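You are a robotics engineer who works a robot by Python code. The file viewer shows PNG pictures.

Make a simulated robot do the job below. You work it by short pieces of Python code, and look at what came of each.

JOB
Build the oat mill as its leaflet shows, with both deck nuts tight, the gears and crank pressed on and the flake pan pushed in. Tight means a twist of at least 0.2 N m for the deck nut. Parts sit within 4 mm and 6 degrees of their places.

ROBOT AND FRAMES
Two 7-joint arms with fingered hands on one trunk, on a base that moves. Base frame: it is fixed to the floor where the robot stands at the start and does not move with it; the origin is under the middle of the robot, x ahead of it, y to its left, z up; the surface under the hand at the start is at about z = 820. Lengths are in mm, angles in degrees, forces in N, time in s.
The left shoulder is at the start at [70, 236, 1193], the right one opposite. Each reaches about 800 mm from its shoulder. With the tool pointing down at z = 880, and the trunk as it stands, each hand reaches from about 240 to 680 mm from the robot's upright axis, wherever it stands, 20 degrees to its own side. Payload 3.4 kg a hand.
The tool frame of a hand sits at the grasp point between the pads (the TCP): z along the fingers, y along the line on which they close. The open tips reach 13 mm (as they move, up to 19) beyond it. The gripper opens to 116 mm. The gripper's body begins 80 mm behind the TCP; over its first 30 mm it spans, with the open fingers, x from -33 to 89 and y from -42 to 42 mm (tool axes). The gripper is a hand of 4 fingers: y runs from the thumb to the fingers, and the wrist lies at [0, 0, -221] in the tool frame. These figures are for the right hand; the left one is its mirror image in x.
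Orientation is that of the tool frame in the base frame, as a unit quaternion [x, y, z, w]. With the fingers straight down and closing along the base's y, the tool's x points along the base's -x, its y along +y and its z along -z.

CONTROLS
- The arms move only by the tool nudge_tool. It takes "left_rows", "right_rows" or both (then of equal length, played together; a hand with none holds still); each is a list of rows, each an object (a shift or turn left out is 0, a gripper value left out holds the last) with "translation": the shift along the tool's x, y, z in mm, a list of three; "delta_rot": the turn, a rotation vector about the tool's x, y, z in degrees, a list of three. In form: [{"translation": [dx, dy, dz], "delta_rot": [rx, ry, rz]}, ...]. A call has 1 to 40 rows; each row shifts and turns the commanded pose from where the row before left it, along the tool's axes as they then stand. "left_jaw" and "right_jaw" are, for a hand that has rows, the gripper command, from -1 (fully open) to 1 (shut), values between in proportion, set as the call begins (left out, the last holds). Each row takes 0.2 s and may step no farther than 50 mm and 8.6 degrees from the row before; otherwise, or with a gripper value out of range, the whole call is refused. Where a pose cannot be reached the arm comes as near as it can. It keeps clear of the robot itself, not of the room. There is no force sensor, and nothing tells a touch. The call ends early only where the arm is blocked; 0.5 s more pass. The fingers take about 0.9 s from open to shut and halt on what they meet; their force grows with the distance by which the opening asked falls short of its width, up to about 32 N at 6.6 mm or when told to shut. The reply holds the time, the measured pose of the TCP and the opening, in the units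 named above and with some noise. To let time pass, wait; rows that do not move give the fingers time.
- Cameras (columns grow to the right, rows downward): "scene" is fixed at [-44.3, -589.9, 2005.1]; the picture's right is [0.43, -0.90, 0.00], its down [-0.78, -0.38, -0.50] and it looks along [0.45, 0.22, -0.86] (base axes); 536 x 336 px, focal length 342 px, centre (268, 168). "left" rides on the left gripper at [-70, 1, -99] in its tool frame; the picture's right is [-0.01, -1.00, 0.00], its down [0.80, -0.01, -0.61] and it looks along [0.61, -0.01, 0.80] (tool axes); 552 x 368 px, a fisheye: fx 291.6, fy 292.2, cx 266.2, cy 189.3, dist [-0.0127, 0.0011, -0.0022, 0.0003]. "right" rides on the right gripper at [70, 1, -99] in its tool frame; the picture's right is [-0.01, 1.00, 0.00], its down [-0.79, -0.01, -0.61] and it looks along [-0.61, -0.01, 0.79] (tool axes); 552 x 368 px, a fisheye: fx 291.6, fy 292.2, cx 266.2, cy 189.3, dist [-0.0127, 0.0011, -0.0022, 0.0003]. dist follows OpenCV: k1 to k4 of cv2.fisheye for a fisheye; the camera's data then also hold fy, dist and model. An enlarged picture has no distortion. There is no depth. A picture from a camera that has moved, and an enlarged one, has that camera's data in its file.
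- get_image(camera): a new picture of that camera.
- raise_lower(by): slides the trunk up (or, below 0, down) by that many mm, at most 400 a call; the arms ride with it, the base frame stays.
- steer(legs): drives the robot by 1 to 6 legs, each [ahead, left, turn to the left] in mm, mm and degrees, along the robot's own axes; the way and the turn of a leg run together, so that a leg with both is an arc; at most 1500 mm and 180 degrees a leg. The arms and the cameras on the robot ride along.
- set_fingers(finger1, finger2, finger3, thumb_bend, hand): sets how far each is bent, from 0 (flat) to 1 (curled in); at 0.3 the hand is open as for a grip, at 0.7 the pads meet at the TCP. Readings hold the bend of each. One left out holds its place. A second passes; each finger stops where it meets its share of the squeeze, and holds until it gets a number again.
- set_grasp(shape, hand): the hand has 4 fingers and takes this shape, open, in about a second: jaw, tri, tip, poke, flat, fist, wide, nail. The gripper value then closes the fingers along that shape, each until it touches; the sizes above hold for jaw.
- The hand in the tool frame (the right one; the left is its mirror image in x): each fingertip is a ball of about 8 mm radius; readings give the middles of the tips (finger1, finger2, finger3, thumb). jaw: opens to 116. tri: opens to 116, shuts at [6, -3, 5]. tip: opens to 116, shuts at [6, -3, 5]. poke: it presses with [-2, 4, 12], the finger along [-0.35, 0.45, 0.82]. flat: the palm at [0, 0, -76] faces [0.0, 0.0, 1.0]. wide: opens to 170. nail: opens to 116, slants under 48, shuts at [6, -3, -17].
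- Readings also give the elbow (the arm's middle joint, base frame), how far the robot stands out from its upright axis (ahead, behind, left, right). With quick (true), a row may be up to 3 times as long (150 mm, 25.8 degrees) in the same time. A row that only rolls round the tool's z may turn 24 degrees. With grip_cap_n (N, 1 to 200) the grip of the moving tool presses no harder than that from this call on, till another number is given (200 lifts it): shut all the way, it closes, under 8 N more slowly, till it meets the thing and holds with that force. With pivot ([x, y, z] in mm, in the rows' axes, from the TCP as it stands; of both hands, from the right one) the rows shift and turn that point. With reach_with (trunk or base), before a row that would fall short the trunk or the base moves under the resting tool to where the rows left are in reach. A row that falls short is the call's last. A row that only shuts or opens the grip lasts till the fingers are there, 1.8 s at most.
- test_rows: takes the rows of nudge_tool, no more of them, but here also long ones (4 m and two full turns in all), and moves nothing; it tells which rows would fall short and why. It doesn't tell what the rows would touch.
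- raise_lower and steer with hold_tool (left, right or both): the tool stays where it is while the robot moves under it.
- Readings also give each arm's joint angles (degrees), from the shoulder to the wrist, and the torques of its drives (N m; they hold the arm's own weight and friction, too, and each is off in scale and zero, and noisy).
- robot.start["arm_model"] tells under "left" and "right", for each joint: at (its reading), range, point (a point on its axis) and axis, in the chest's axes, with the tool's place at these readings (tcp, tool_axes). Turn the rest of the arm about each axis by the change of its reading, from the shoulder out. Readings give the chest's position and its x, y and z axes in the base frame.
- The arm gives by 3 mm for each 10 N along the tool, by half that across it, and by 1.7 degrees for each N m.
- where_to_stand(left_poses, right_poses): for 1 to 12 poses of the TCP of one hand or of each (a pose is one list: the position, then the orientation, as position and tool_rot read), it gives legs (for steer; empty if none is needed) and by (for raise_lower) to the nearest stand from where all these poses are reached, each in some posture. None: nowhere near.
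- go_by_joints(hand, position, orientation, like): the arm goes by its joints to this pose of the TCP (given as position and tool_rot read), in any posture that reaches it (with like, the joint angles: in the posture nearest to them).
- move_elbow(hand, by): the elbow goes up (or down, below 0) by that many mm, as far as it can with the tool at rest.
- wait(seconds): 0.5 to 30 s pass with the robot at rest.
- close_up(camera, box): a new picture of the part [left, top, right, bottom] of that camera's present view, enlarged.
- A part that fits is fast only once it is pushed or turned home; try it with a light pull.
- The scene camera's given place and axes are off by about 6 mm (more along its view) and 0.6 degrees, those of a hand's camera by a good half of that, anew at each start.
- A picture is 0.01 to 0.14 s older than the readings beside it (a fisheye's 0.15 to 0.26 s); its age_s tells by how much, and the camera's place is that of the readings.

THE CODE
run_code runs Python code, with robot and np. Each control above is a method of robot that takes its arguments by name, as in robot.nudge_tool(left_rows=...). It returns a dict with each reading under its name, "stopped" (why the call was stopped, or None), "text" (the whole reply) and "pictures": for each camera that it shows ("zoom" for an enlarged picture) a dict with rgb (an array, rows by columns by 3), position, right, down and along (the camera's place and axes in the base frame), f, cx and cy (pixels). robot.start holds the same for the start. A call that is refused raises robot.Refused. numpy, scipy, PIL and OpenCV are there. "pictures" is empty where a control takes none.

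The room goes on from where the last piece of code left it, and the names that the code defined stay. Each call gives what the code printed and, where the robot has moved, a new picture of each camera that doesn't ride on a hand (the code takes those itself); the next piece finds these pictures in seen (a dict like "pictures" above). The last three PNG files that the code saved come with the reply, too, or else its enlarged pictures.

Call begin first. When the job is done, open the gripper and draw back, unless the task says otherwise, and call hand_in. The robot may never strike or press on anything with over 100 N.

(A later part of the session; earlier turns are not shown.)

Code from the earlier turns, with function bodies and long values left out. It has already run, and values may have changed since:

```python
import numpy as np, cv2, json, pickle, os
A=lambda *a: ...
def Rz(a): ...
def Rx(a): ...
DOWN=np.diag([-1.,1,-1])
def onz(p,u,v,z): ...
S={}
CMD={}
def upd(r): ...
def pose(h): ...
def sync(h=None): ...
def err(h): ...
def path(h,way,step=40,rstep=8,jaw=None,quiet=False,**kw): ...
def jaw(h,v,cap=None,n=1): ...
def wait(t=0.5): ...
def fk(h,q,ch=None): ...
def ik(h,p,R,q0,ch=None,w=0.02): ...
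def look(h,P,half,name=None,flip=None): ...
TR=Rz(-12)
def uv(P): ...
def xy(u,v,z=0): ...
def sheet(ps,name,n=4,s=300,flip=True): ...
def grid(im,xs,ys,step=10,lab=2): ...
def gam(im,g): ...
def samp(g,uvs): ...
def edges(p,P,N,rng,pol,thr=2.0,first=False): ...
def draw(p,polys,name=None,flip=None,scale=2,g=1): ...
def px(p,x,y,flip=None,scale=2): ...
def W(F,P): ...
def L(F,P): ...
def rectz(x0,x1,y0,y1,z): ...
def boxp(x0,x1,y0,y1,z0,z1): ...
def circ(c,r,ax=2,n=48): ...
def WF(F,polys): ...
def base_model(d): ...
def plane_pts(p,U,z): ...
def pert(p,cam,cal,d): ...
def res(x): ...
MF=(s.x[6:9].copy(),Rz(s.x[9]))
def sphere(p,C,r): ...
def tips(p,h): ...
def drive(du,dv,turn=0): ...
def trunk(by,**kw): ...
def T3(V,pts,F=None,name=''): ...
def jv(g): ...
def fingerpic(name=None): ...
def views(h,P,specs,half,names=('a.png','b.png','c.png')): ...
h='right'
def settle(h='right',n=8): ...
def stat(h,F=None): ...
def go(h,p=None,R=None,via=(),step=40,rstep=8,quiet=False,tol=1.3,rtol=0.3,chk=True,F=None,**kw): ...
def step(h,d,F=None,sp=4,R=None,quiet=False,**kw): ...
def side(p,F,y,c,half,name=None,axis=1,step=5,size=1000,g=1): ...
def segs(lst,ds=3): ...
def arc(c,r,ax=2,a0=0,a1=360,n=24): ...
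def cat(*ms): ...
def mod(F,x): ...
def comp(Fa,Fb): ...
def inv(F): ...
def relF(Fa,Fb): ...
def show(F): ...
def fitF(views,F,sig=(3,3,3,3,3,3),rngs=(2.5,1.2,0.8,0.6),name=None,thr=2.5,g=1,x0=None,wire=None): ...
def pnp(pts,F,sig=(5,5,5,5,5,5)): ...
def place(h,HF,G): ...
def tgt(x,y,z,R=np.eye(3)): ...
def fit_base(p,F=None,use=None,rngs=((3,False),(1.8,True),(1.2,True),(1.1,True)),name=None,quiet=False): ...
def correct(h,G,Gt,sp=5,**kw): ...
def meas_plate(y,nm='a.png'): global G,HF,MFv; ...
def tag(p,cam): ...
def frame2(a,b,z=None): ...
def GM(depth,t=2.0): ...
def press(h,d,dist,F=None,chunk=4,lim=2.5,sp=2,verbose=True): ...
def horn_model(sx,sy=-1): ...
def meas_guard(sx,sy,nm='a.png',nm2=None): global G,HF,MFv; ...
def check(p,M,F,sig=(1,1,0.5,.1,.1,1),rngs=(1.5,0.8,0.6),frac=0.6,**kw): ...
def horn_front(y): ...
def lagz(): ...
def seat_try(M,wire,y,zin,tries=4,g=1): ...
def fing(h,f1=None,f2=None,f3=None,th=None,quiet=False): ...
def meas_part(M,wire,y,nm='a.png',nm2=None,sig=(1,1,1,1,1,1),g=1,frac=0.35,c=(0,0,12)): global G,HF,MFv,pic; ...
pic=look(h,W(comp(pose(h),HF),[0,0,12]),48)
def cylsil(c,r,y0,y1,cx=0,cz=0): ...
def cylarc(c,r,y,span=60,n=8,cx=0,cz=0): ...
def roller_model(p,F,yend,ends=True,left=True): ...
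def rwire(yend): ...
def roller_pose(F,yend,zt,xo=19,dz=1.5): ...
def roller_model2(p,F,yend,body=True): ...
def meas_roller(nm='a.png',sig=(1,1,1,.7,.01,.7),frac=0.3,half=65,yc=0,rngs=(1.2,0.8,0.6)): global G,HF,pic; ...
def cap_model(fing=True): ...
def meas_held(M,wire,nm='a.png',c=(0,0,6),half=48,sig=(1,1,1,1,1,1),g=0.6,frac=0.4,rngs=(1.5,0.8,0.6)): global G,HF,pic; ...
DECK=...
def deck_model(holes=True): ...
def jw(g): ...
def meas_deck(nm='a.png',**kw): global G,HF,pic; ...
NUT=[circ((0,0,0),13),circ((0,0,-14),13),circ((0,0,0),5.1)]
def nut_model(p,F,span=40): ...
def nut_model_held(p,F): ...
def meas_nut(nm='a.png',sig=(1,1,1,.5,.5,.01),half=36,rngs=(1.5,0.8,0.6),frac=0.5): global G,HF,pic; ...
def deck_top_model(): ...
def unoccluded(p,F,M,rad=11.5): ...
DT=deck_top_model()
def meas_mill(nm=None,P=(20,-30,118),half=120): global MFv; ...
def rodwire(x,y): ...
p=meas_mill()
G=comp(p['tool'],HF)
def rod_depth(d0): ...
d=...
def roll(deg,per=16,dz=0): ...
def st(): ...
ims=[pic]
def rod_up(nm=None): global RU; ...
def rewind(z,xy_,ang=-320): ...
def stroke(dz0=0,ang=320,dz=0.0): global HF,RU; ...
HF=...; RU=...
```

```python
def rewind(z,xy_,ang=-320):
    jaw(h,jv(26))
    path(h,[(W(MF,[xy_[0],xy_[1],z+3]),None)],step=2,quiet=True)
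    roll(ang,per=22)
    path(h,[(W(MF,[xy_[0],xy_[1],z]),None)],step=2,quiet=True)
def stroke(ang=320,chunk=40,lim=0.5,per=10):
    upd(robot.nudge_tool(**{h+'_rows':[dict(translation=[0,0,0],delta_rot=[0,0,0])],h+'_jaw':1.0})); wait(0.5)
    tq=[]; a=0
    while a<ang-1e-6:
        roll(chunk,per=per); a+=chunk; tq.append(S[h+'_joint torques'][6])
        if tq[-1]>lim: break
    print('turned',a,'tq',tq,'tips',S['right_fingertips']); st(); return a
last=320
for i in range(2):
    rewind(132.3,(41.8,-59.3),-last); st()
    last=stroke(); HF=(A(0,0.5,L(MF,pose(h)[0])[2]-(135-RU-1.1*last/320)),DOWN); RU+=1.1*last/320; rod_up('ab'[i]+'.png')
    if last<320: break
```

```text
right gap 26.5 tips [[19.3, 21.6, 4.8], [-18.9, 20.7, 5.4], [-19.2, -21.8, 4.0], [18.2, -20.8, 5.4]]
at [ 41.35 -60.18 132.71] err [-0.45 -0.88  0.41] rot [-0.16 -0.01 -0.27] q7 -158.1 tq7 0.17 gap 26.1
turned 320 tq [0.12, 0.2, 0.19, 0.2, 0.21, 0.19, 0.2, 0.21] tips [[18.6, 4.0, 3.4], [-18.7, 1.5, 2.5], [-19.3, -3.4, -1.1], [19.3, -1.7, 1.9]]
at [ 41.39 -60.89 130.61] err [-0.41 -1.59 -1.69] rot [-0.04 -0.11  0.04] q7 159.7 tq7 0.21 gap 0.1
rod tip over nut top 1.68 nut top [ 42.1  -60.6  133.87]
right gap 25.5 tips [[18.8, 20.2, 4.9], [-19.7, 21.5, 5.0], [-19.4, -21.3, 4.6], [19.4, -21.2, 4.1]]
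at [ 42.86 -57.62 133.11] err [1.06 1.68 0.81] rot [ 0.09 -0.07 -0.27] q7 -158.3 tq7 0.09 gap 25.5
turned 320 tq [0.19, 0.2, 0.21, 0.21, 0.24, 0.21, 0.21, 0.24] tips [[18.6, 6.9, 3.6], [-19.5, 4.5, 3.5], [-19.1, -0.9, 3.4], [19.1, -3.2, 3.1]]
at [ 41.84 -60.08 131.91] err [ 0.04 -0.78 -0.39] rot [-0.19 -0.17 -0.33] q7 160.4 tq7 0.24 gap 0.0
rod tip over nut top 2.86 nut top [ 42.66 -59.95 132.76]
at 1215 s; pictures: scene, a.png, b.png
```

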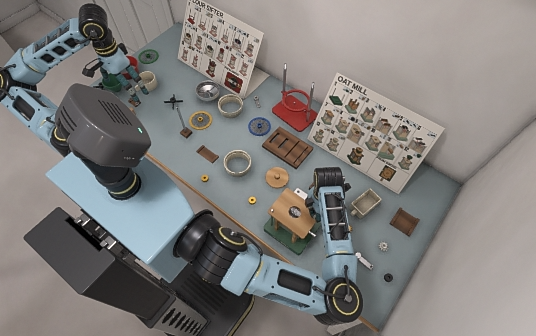

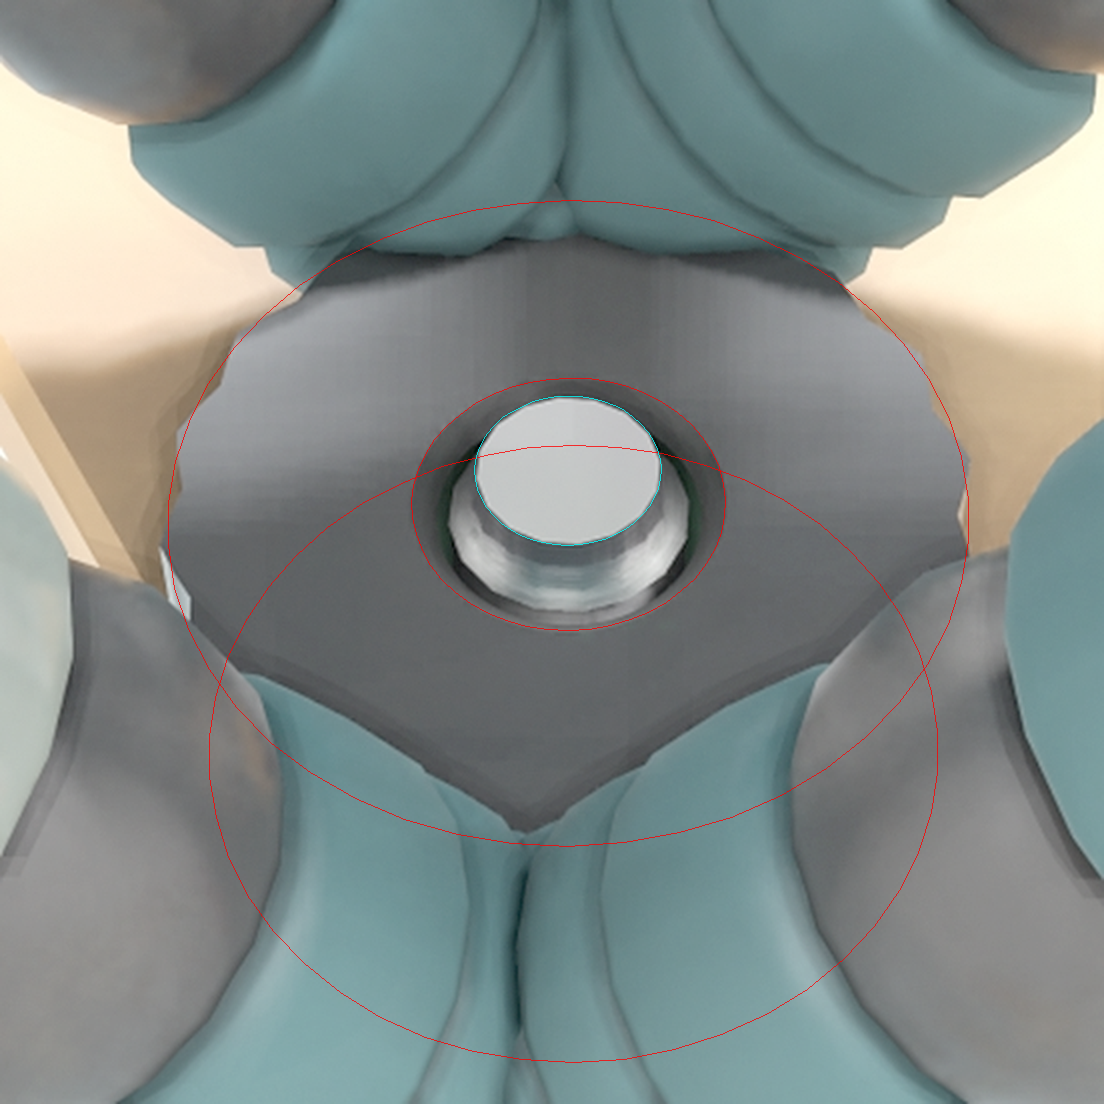

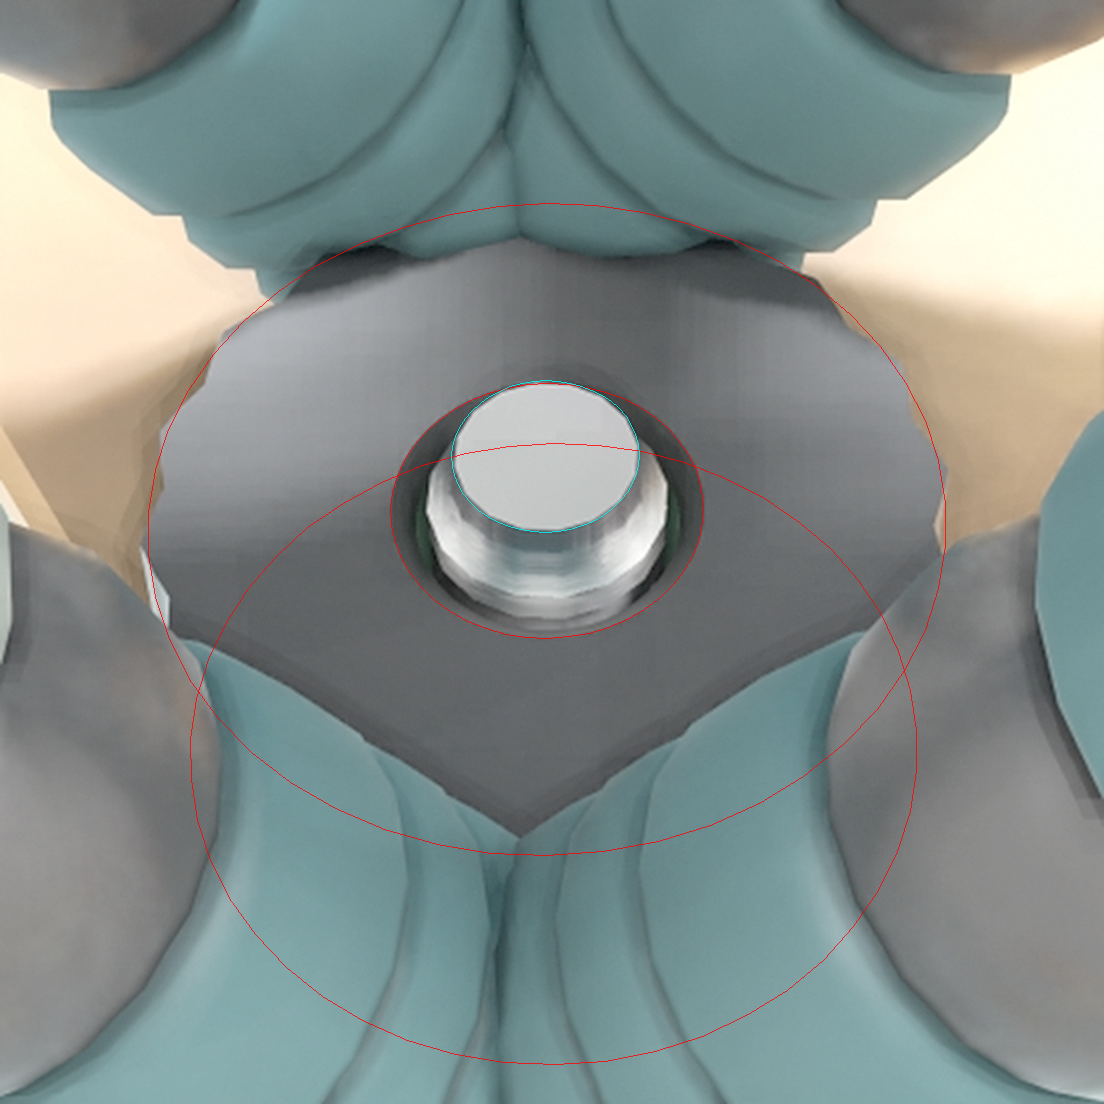

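```python
rewind(131.8,(41.6,-59.6),-320); st()
last=stroke(chunk=20,lim=0.55); HF=(A(0,0.5,L(MF,pose(h)[0])[2]-132.3),DOWN); RU+=0.3; rod_up('a.png')
meas_mill('b.png');
```

```text
right gap 25.4 tips [[18.6, 20.9, 5.6], [-18.3, 21.9, 4.2], [-18.8, -20.6, 5.2], [19.8, -20.8, 5.1]]
at [ 40.56 -59.83 133.11] err [-1.04 -0.23  1.31] rot [-0.07 -0.09 -0.19] q7 -157.8 tq7 0.13 gap 25.1
turned 320 tq [0.18, 0.16, 0.24, 0.18, 0.3, 0.18, 0.27, 0.27, 0.16, 0.2, 0.19, 0.18, 0.19, 0.21, 0.22, 0.23] tips [[18.9, 6.6, 6.0], [-18.6, -2.3, 1.7], [-19.4, -7.0, 4.4], [19.0, 1.6, 1.6]]
at [ 41.37 -60.28 132.71] err [-0.23 -0.68  0.91] rot [0.15 0.07 0.04] q7 159.3 tq7 0.23 gap 0.2
rod tip over nut top 3.0 nut top [ 41.68 -60.3  132.64]
fit [-1.72  0.4   0.82 -0.    0.01 -0.3 ] sd [0.33 0.13 0.32 0.05 0.05 0.24] inl 16 / 97
at 1241 s; pictures: scene, a.png, b.png
```

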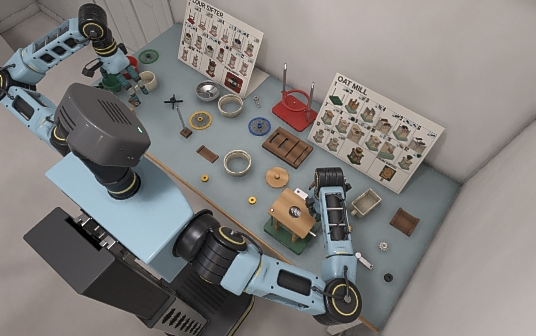

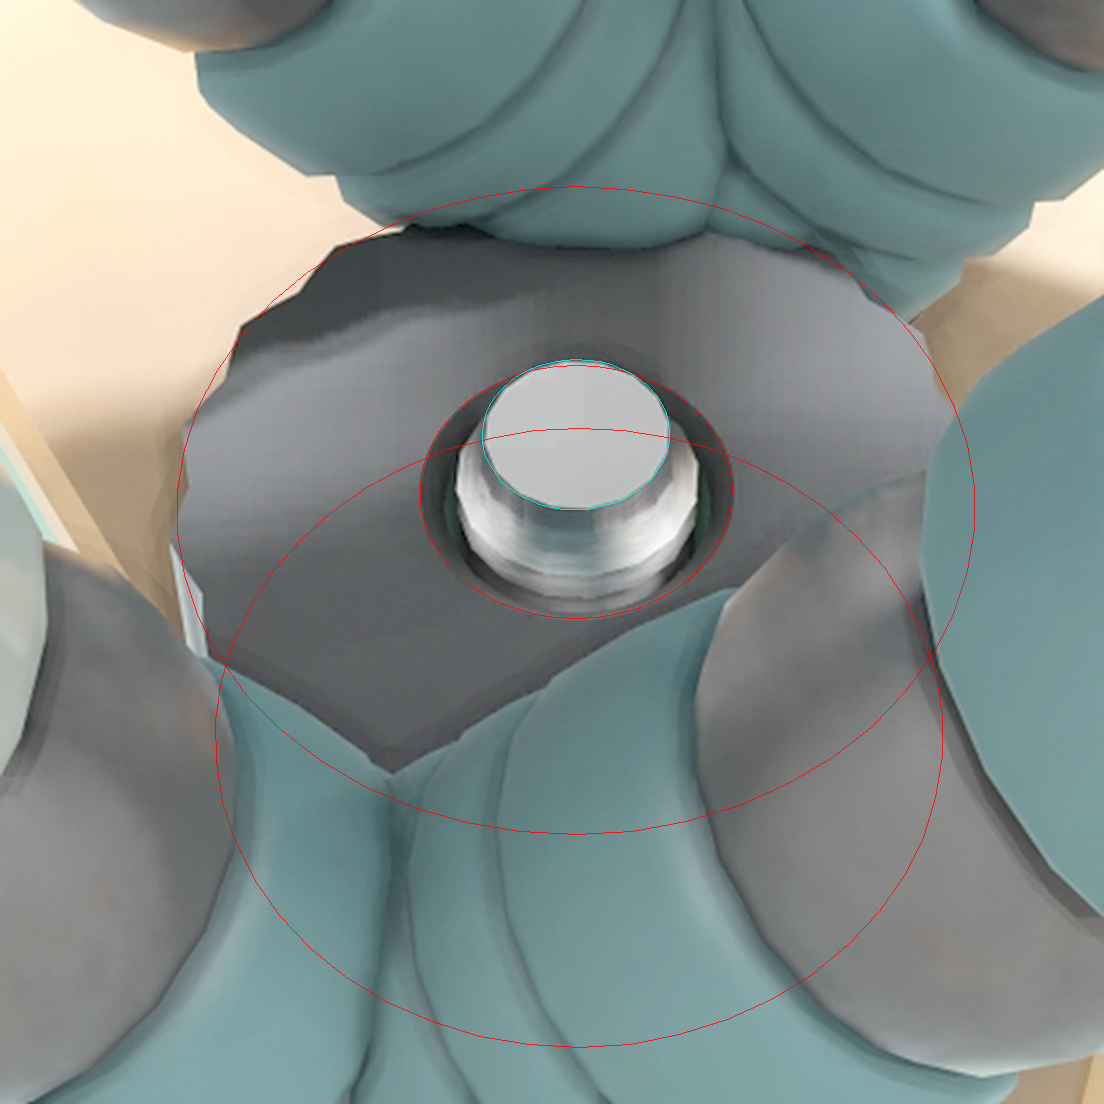

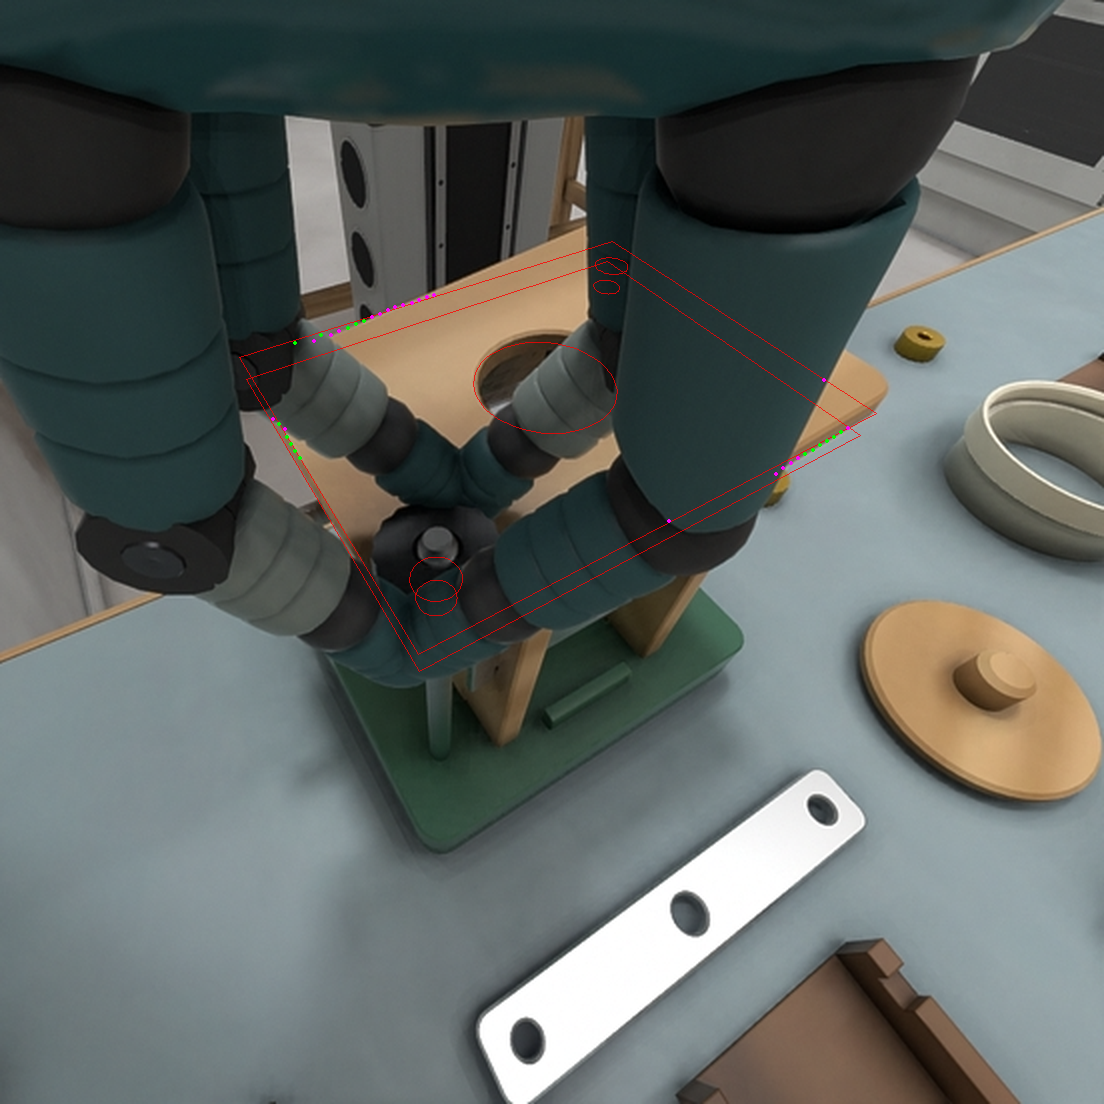

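```python
jaw(h,jv(40)); step(h,[0,0,50],MF,sp=8)
roll(-200,per=22)
go(h,W(MF,[0,-20,215]),MF[1]@Rz(-10)@DOWN,F=MF); jaw(h,-1)
P=W(MF,[0,0,110])
V=views(h,P,[(0,35,260)],110)
p=V[0]; draw(p,(WF(tgt(0,0,118),DECK),WF(MF,rodwire(42,-60)+rodwire(-42,60))),'b.png');
```

```text
right gap 40.3 tips [[19.2, 28.1, 4.5], [-19.9, 28.1, 5.2], [-19.7, -27.9, 4.1], [19.3, -27.7, 5.3]]
right at [ 41.66 -59.71 181.01] err [ 0.06 -0.11 -0.79] rot [0.13 0.09 0.04] gap 39.7
right at [ -0.13 -19.81 215.51] err [-0.13  0.19  0.51] rot [-0.13 -0.09 -0.28] gap 39.7 q [  48   72  -46  130   82 -100  -27] elb [ 266. -643. 1238.]
right gap 116.1 tips [[19.3, 66.0, 5.0], [-19.2, 65.1, 4.9], [-18.7, -65.8, 4.6], [19.2, -65.7, 4.5]]
unreachable: right hand would fall short: row 2, 3, 4, 5 (row 2: joint 4 at its end (1 is at the shoulder); short by 15.0 mm and 5.0 degrees; the last pose is in reach with the trunk moved by -300.0 m
Traceback (most recent call last):
  File "code167", line 6, in <module>
    p=V[0]; draw(p,(WF(tgt(0,0,118),DECK),WF(MF,rodwire(42,-60)+rodwire(-42,60))),'b.png');
            ~~~~^^^^^^^^^^^^^^^^^^^^^^^^^^^^^^^^^^^^^^^^^^^^^^^^^^^^^^^^^^^^^^^^^^^^^^^^^^
AttributeError: 'NoneType' object has no attribute 'get'
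at 1252 s; pictures: scene
```

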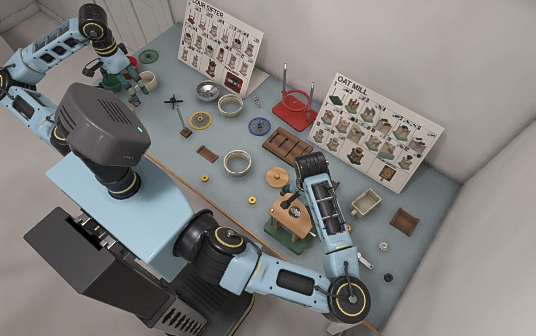

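```python
p=look(h,W(MF,[0,0,118]),110); draw(p,(WF(tgt(0,0,118),DECK),WF(MF,rodwire(42,-60)+rodwire(-42,60))),'a.png')
look('scene',W(MF,[0,0,100]),110,'b.png');
```

```text
at 1252 s; pictures: a.png, b.png
```

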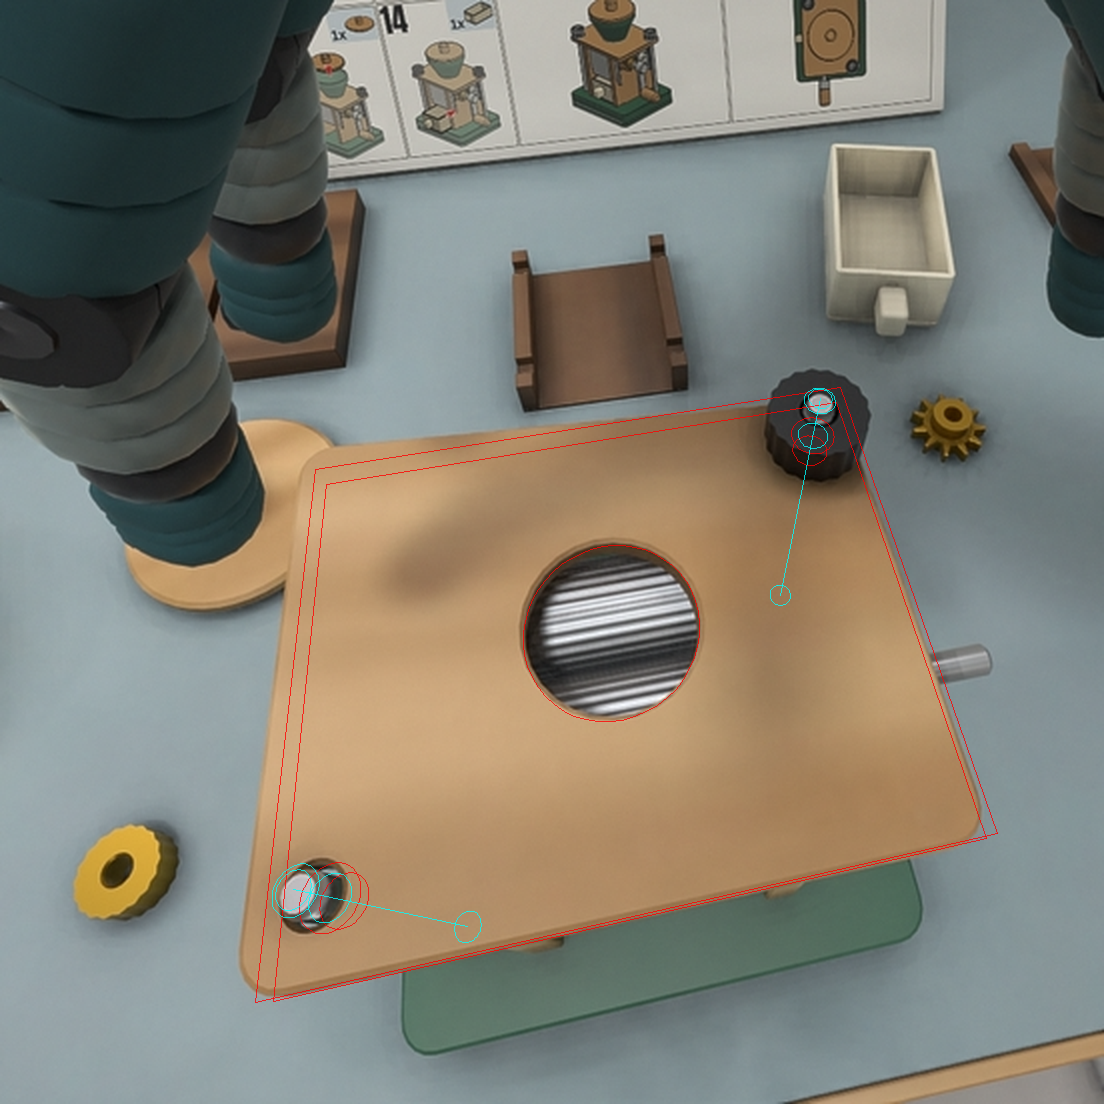

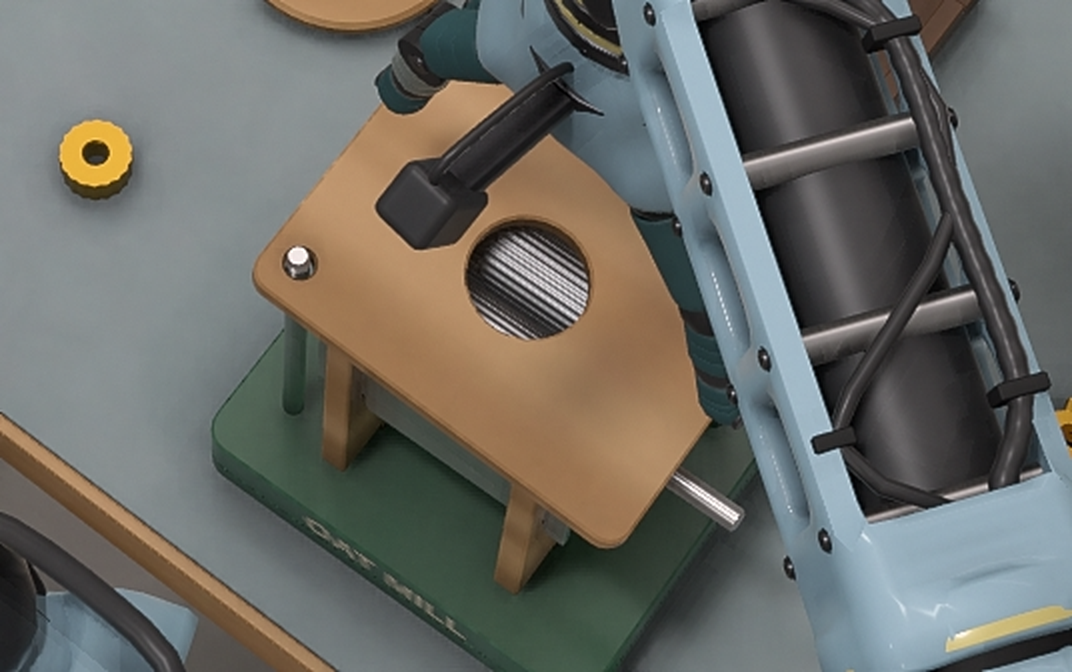

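```python
def deck_pose(p,tilt0,nm=None):
    F0=comp(MF,(A(0,0,118+41*np.sin(np.radians(tilt0))),Rx(tilt0)))
    Dv=fitF([(p,unoccluded(p,F0,DT))],F0,sig=(1.5,1.5,2,2,2,.5),rngs=(2.5,1.2,0.8,0.6),name=nm,wire=DECK); print('deck',show(relF(MF,Dv))); return Dv
deck_pose(p,5,'a.png')
jaw(h,jv(30))
go(h,W(MF,[41.8,-59.8,160]),MF[1]@Rz(-150)@DOWN,via=[(W(MF,[20,-40,200]),MF[1]@Rz(-80)@DOWN)],F=MF)
go(h,W(MF,[41.8,-59.8,132.5]),None,F=MF,step=6)
upd(robot.nudge_tool(**{h+'_rows':[dict(translation=[0,0,0],delta_rot=[0,0,0])],h+'_jaw':1.0})); wait(0.5)
tq=[]
for i in range(5):
    roll(-40,per=10); tq.append(S[h+'_joint torques'][6])
print(tq); st(); HF=(A(0,0.5,L(MF,pose(h)[0])[2]-133),DOWN); RU=2.4; rod_up('b.png')
look('scene',W(MF,[0,0,100]),110,'c.png');
```

```text
fit [-0.76 -0.35  0.85  1.48 -0.55  0.03] sd [0.04 0.07 0.1  0.14 0.11 0.05] inl 136 / 176
deck [ -0.76  -0.42 122.39] [ 6.48 -0.55  0.  ]
right gap 29.4 tips [[18.6, 22.5, 4.5], [-19.2, 23.0, 5.6], [-18.9, -23.3, 5.0], [18.7, -23.5, 4.2]]
right at [ 40.67 -58.89 161.01] err [-1.13  0.91  1.01] rot [0.   0.   0.15] gap 29.5 q [ 41  70 -46 118  75 -94 101] elb [ 261. -639. 1217.]
right at [ 43.48 -59.64 132.11] err [ 1.68  0.16 -0.39] rot [ 0.13 -0.09 -0.32] gap 29.3 q [ 38  69 -48 116  72 -90 100] elb [ 264. -635. 1211.]
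[0.15, 0.17, 0.09, 0.09, 0.13]
at [ 40.93 -59.65 132.81] err [-0.87  0.15  0.31] rot [ 0.18  0.18 -0.21] q7 -98.7 tq7 0.13 gap 0.1
rod tip over nut top 2.44 nut top [ 41.04 -60.7  133.12]
at 1274 s; pictures: scene, a.png, b.png, c.png
```

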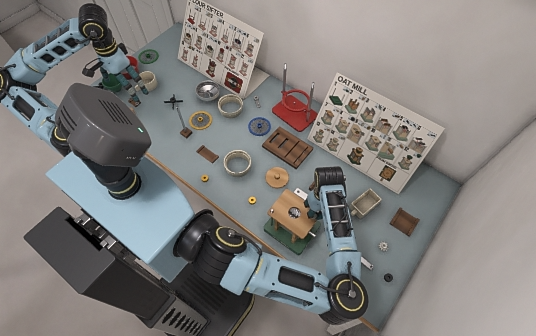

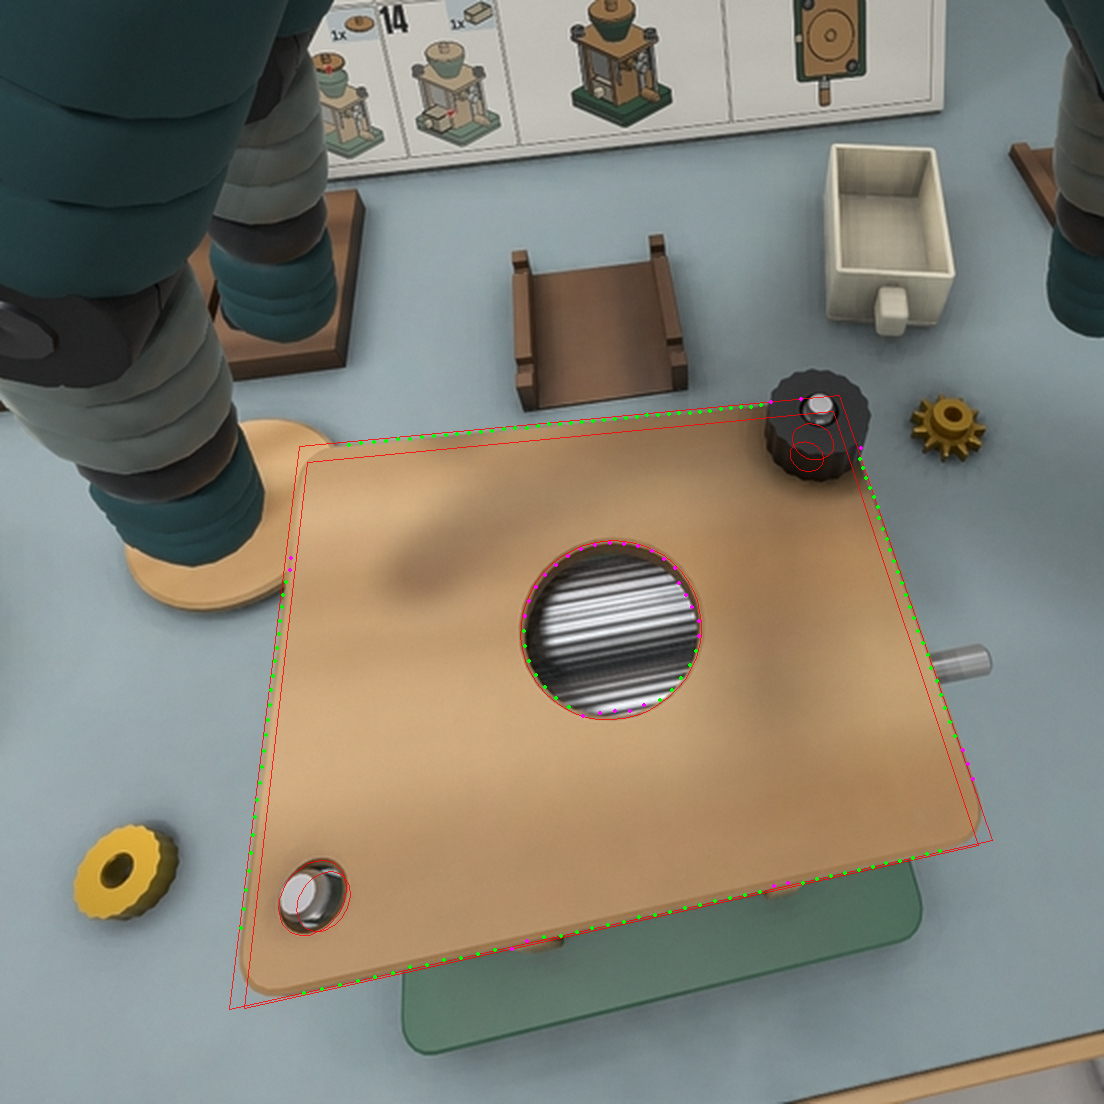

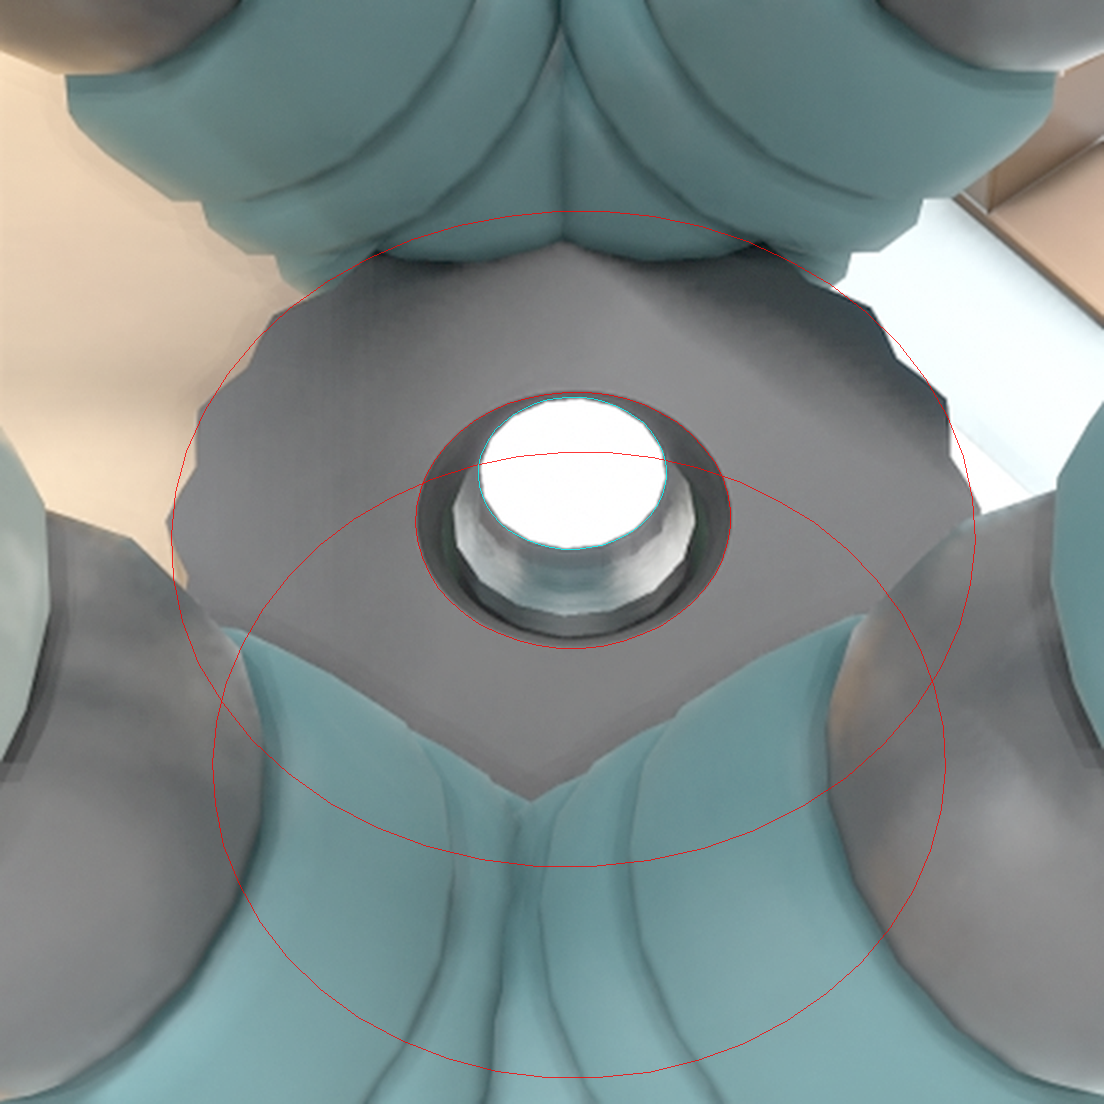

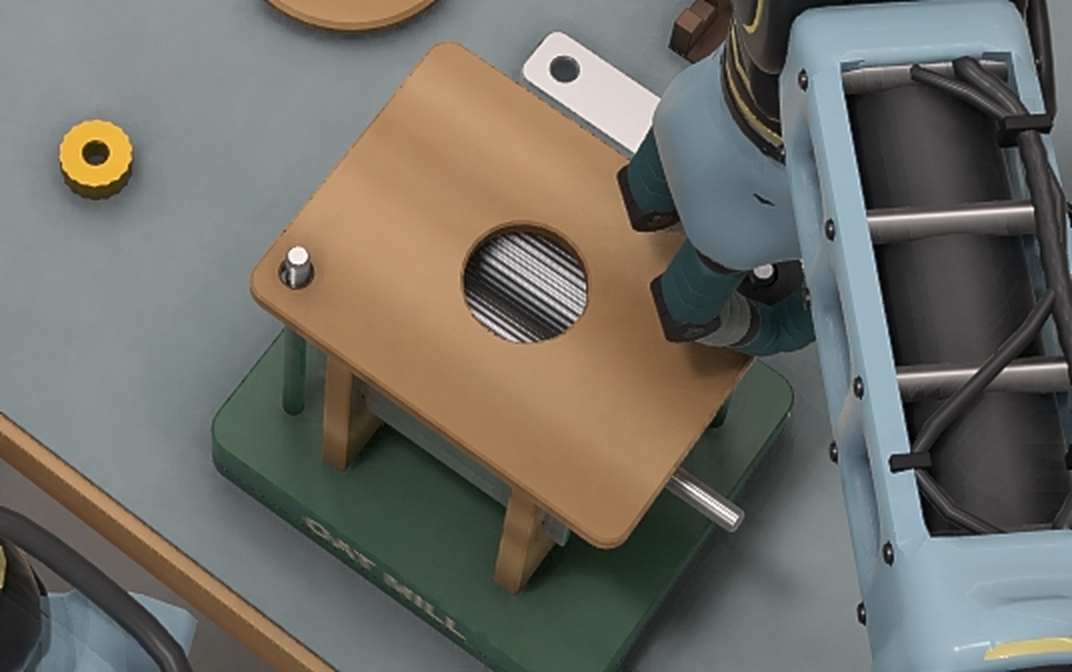

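```python
jaw(h,jv(30)); step(h,[0,0,45],MF,sp=8,quiet=True)
go(h,W(MF,[0,-20,215]),MF[1]@Rz(-10)@DOWN,F=MF); jaw(h,-1)
p=look(h,W(MF,[0,0,118]),110); Dv=deck_pose(p,2.5,'a.png')
```

```text
right gap 30.1 tips [[19.4, 23.4, 4.7], [-19.1, 23.2, 5.2], [-18.7, -23.5, 4.7], [18.6, -22.9, 4.1]]
right at [  0.81 -20.43 214.91] err [ 0.81 -0.43 -0.09] rot [ 0.02  0.11 -0.06] gap 30.0 q [ 52  73 -51 130  83 -98 -27] elb [ 264. -643. 1246.]
right gap 115.4 tips [[19.3, 65.5, 4.8], [-18.5, 66.7, 5.0], [-19.3, -65.1, 5.1], [19.1, -66.0, 4.5]]
fit [ 0.04  0.91 -1.16 -0.63 -0.73 -0.09] sd [0.04 0.07 0.1  0.15 0.11 0.05] inl 141 / 178
deck [  0.04   0.96 118.67] [ 1.87 -0.72 -0.1 ]
at 1283 s; pictures: scene, a.png
```

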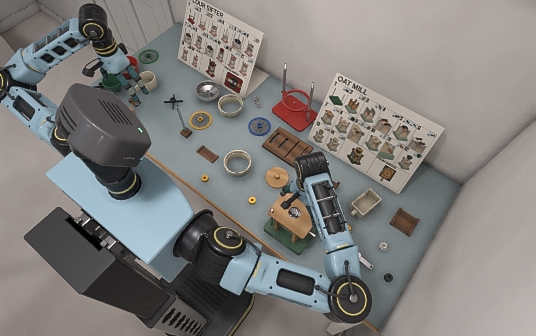

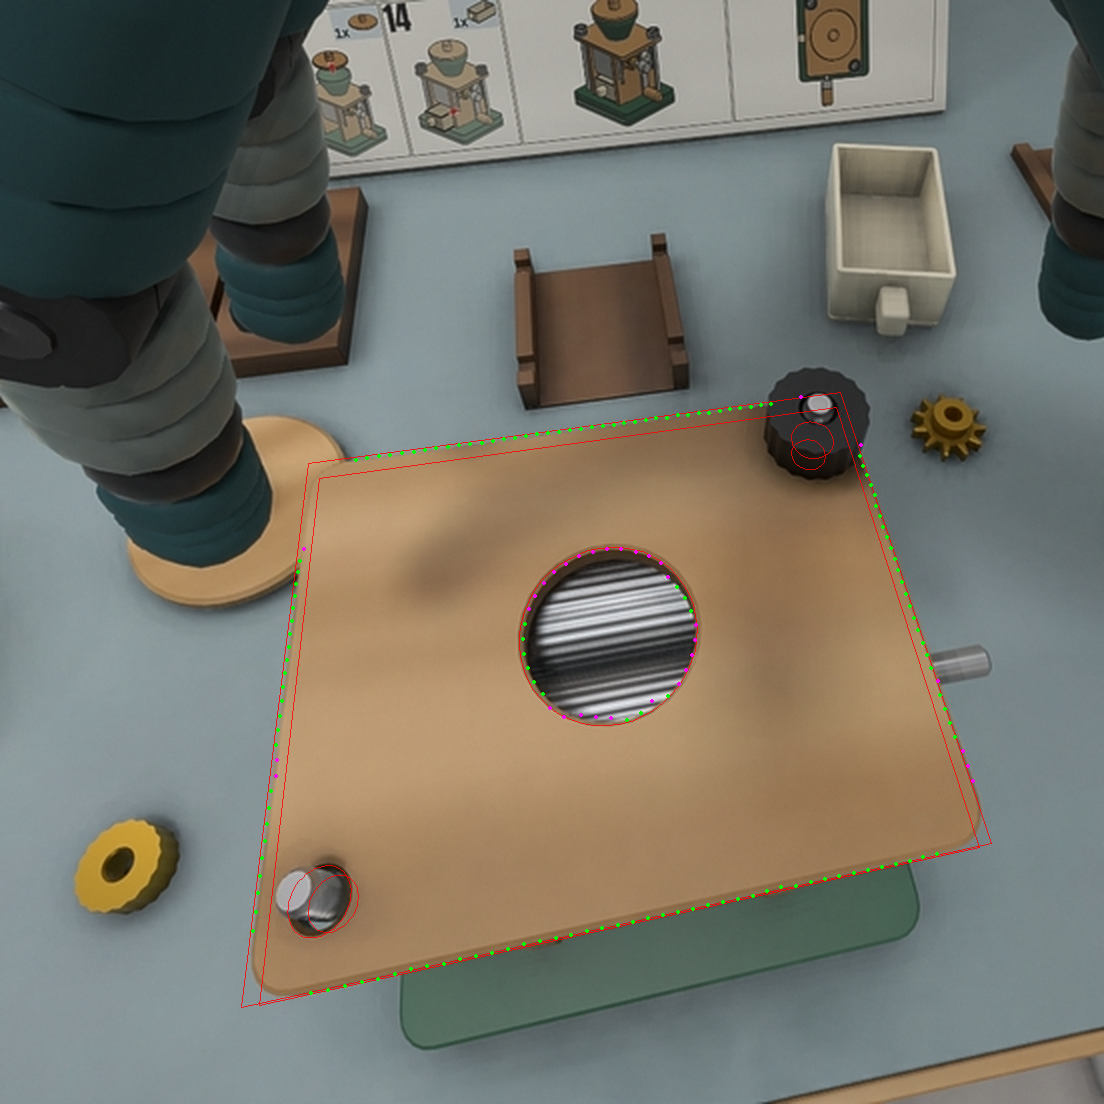

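```python
def shut(): upd(robot.nudge_tool(**{h+'_rows':[dict(translation=[0,0,0],delta_rot=[0,0,0])],h+'_jaw':1.0})); wait(0.5)
jaw(h,jv(30))
go(h,W(MF,[41.8,-59.8,160]),MF[1]@Rz(-80)@DOWN,F=MF,quiet=True)
go(h,W(MF,[41.8,-59.8,132.8]),None,F=MF,step=6)
shut(); roll(-80,per=10); st(); HF=(A(0,0.5,L(MF,pose(h)[0])[2]-133.2),DOWN); RU=2.15; rod_up('a.png')
jaw(h,jv(44)); step(h,[0,0,45],MF,sp=8,quiet=True)
N2=(xy(520.7,-759,835),TR)
for yw in(0,90,-90):
    q,r=ik(h,N2[0],TR@Rz(yw)@DOWN,A(35,82,-65,85,85,-60,-87-yw)); print(yw,q.round(),round(r,1),uv(fk(h,q)[2][3]),uv(fk(h,q)[2][5]))
go(h,xy(520,-720,900),TR@Rz(-90)@DOWN,via=[(xy(520,-620,1030),TR@Rz(-90)@DOWN)])
p=look(h,N2[0],70,'b.png')
```

```text
right gap 28.5 tips [[19.2, 20.0, 2.8], [-19.7, 19.8, 4.4], [-19.3, -18.3, 3.0], [19.2, -20.0, 3.3]]
right at [ 41.26 -61.73 132.41] err [-0.54 -1.93 -0.39] rot [ 0.33  0.32 -0.17] gap 29.9 q [ 42  70 -53 116  73 -89  31] elb [ 263. -638. 1219.]
at [ 42.03 -59.53 131.51] err [ 0.23  0.27 -1.29] rot [ 0.37  0.19 -0.2 ] q7 -48.8 tq7 0.12 gap 0.0
rod tip over nut top 2.15 nut top [ 41.29 -59.87 133.77]
right gap 44.6 tips [[19.1, 29.4, 4.4], [-18.4, 29.6, 4.6], [-19.0, -29.9, 4.3], [18.6, -29.3, 5.0]]
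0 [  43.   61.  -63.   40.   88.  -64. -116.] 0.0 [ 288.29 -614.54 1190.82] [ 520.71 -759.08 1056.51]
90 [  77.   71. -124.   67.   90.  -43. -171.] 44.0 [ 280.16 -637.89 1255.52] [ 500.51 -698.39 1053.69]
-90 [ 43.  61. -63.  40.  88. -64. -26.] 0.0 [ 288.18 -614.61 1190.86] [ 520.64 -759.05 1056.51]
right at [ 519.98 -719.62  899.  ] err [-0.02  0.38 -1.  ] rot [-0.11 -0.23 -0.02] gap 43.8 q [ 38  75 -58  69  86 -68  -9] elb [ 244. -648. 1231.]
at 1306 s; pictures: scene, a.png, b.png
```

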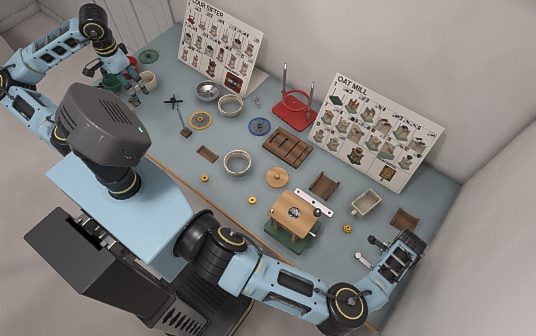

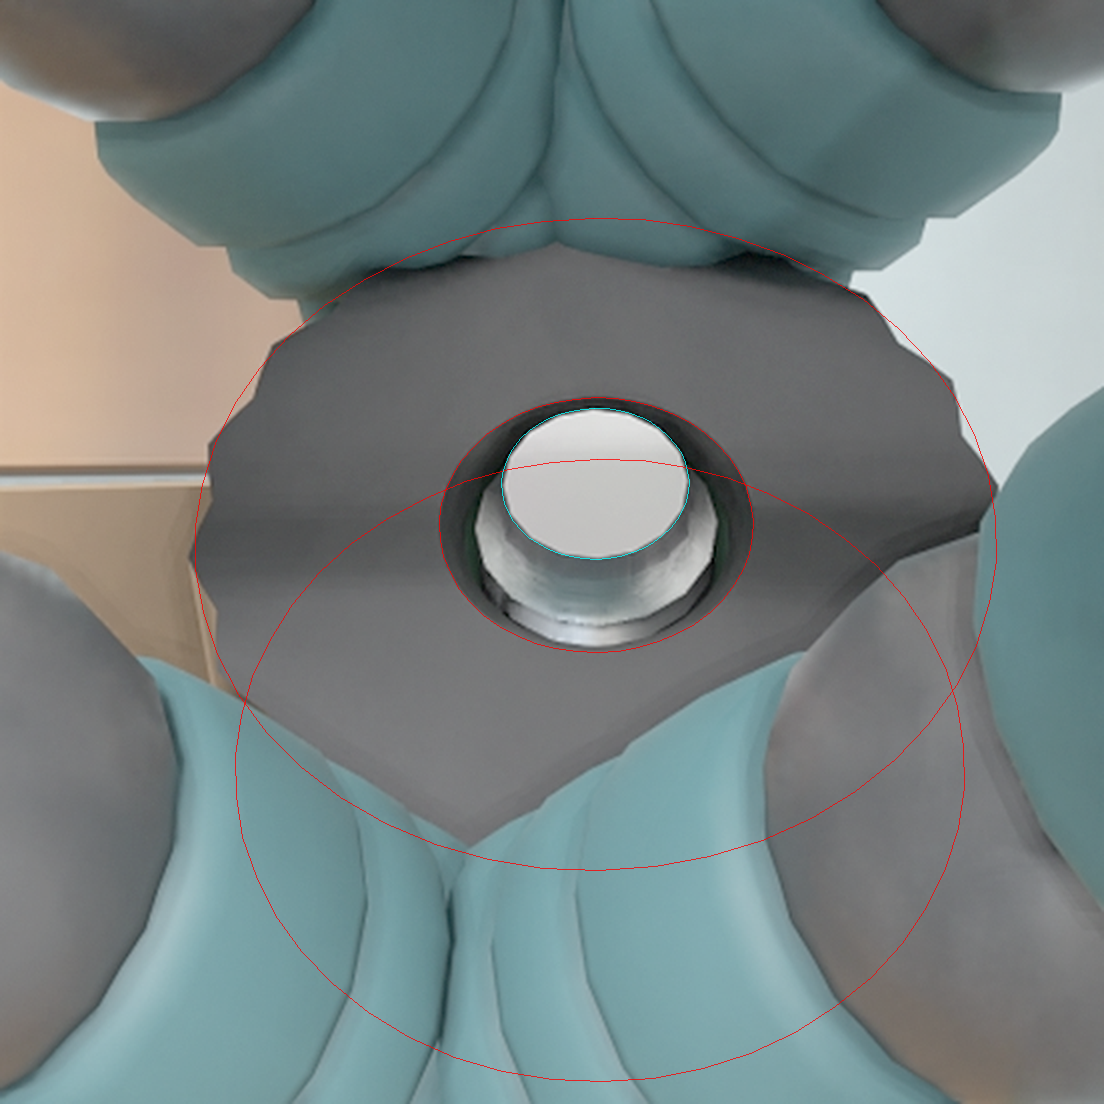

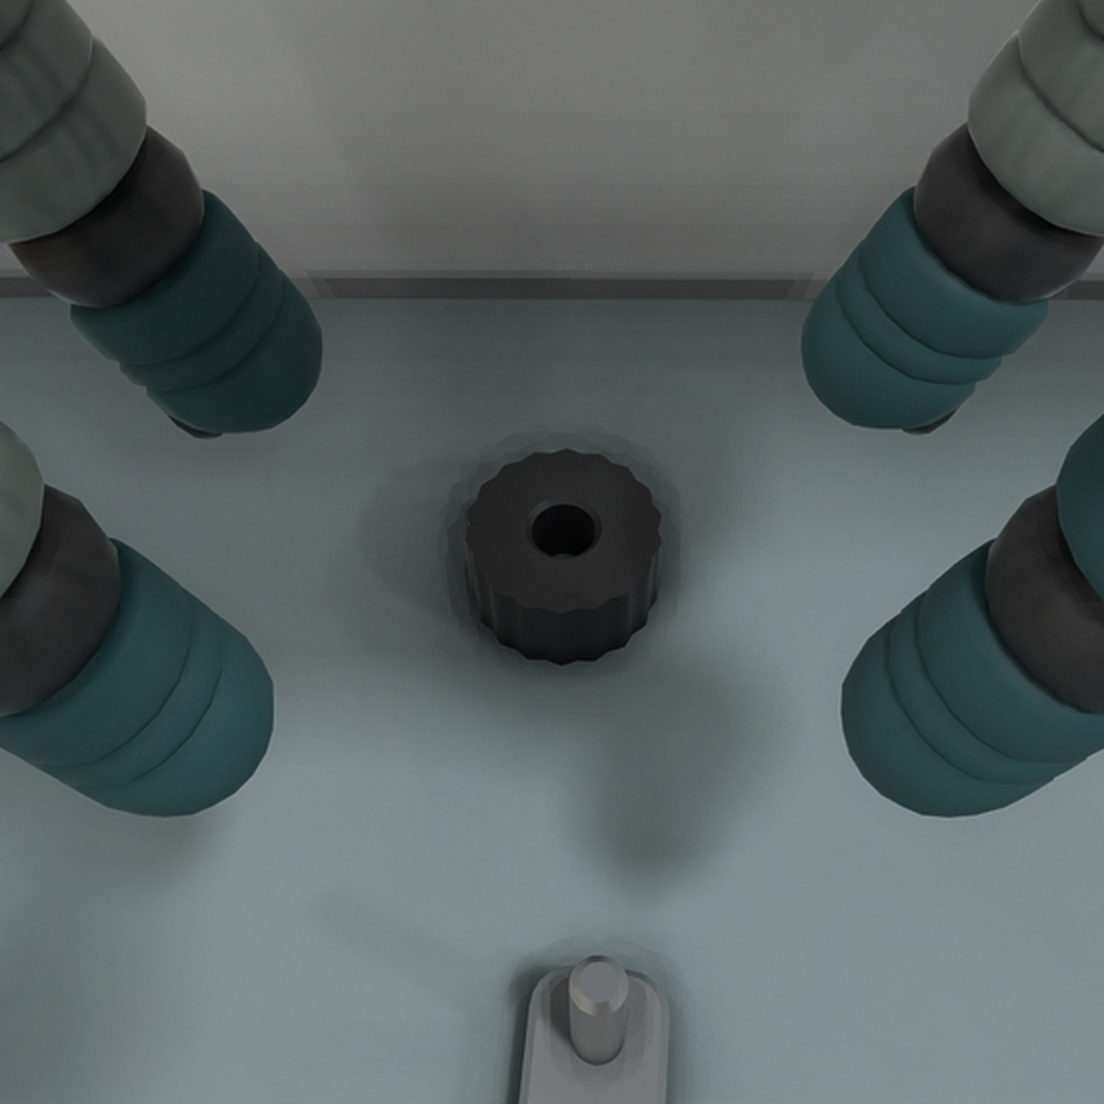

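```python
print(uv(onz(*px(p,560,298),820)),uv(onz(*px(p,560,272),820)))
c=onz(*px(p,564,528),835); N2=(c,TR); print(uv(c))
N2=fitF([(p,nut_model(p,N2))],N2,sig=(1,1,.5,.1,.1,.01),rngs=(1.5,1,0.6)); print(uv(N2[0]))
q=S['right_joint angles']; pts=fk(h,q)[2]; print(uv(pts[5]))
pw=look('scene',pts[5],110); 
draw(pw,[circ(pts[5],r) for r in (40,50)]+[np.array([xy(u,-815,z) for u in(400,700)]) for z in (820,pts[5][2])],'a.png');
```

```text
[ 521.34 -815.63  820.  ] [ 521.34 -821.71  820.  ]
[ 520.59 -758.83  835.  ]
fit [ 0.09  0.26  0.65 -0.02 -0.   -0.  ] sd [0.06 0.21 0.32 0.1  0.1  0.01] inl 94 / 96
[ 520.67 -758.57  835.65]
[ 516.9  -717.87 1122.69]
at 1306 s; pictures: a.png
```

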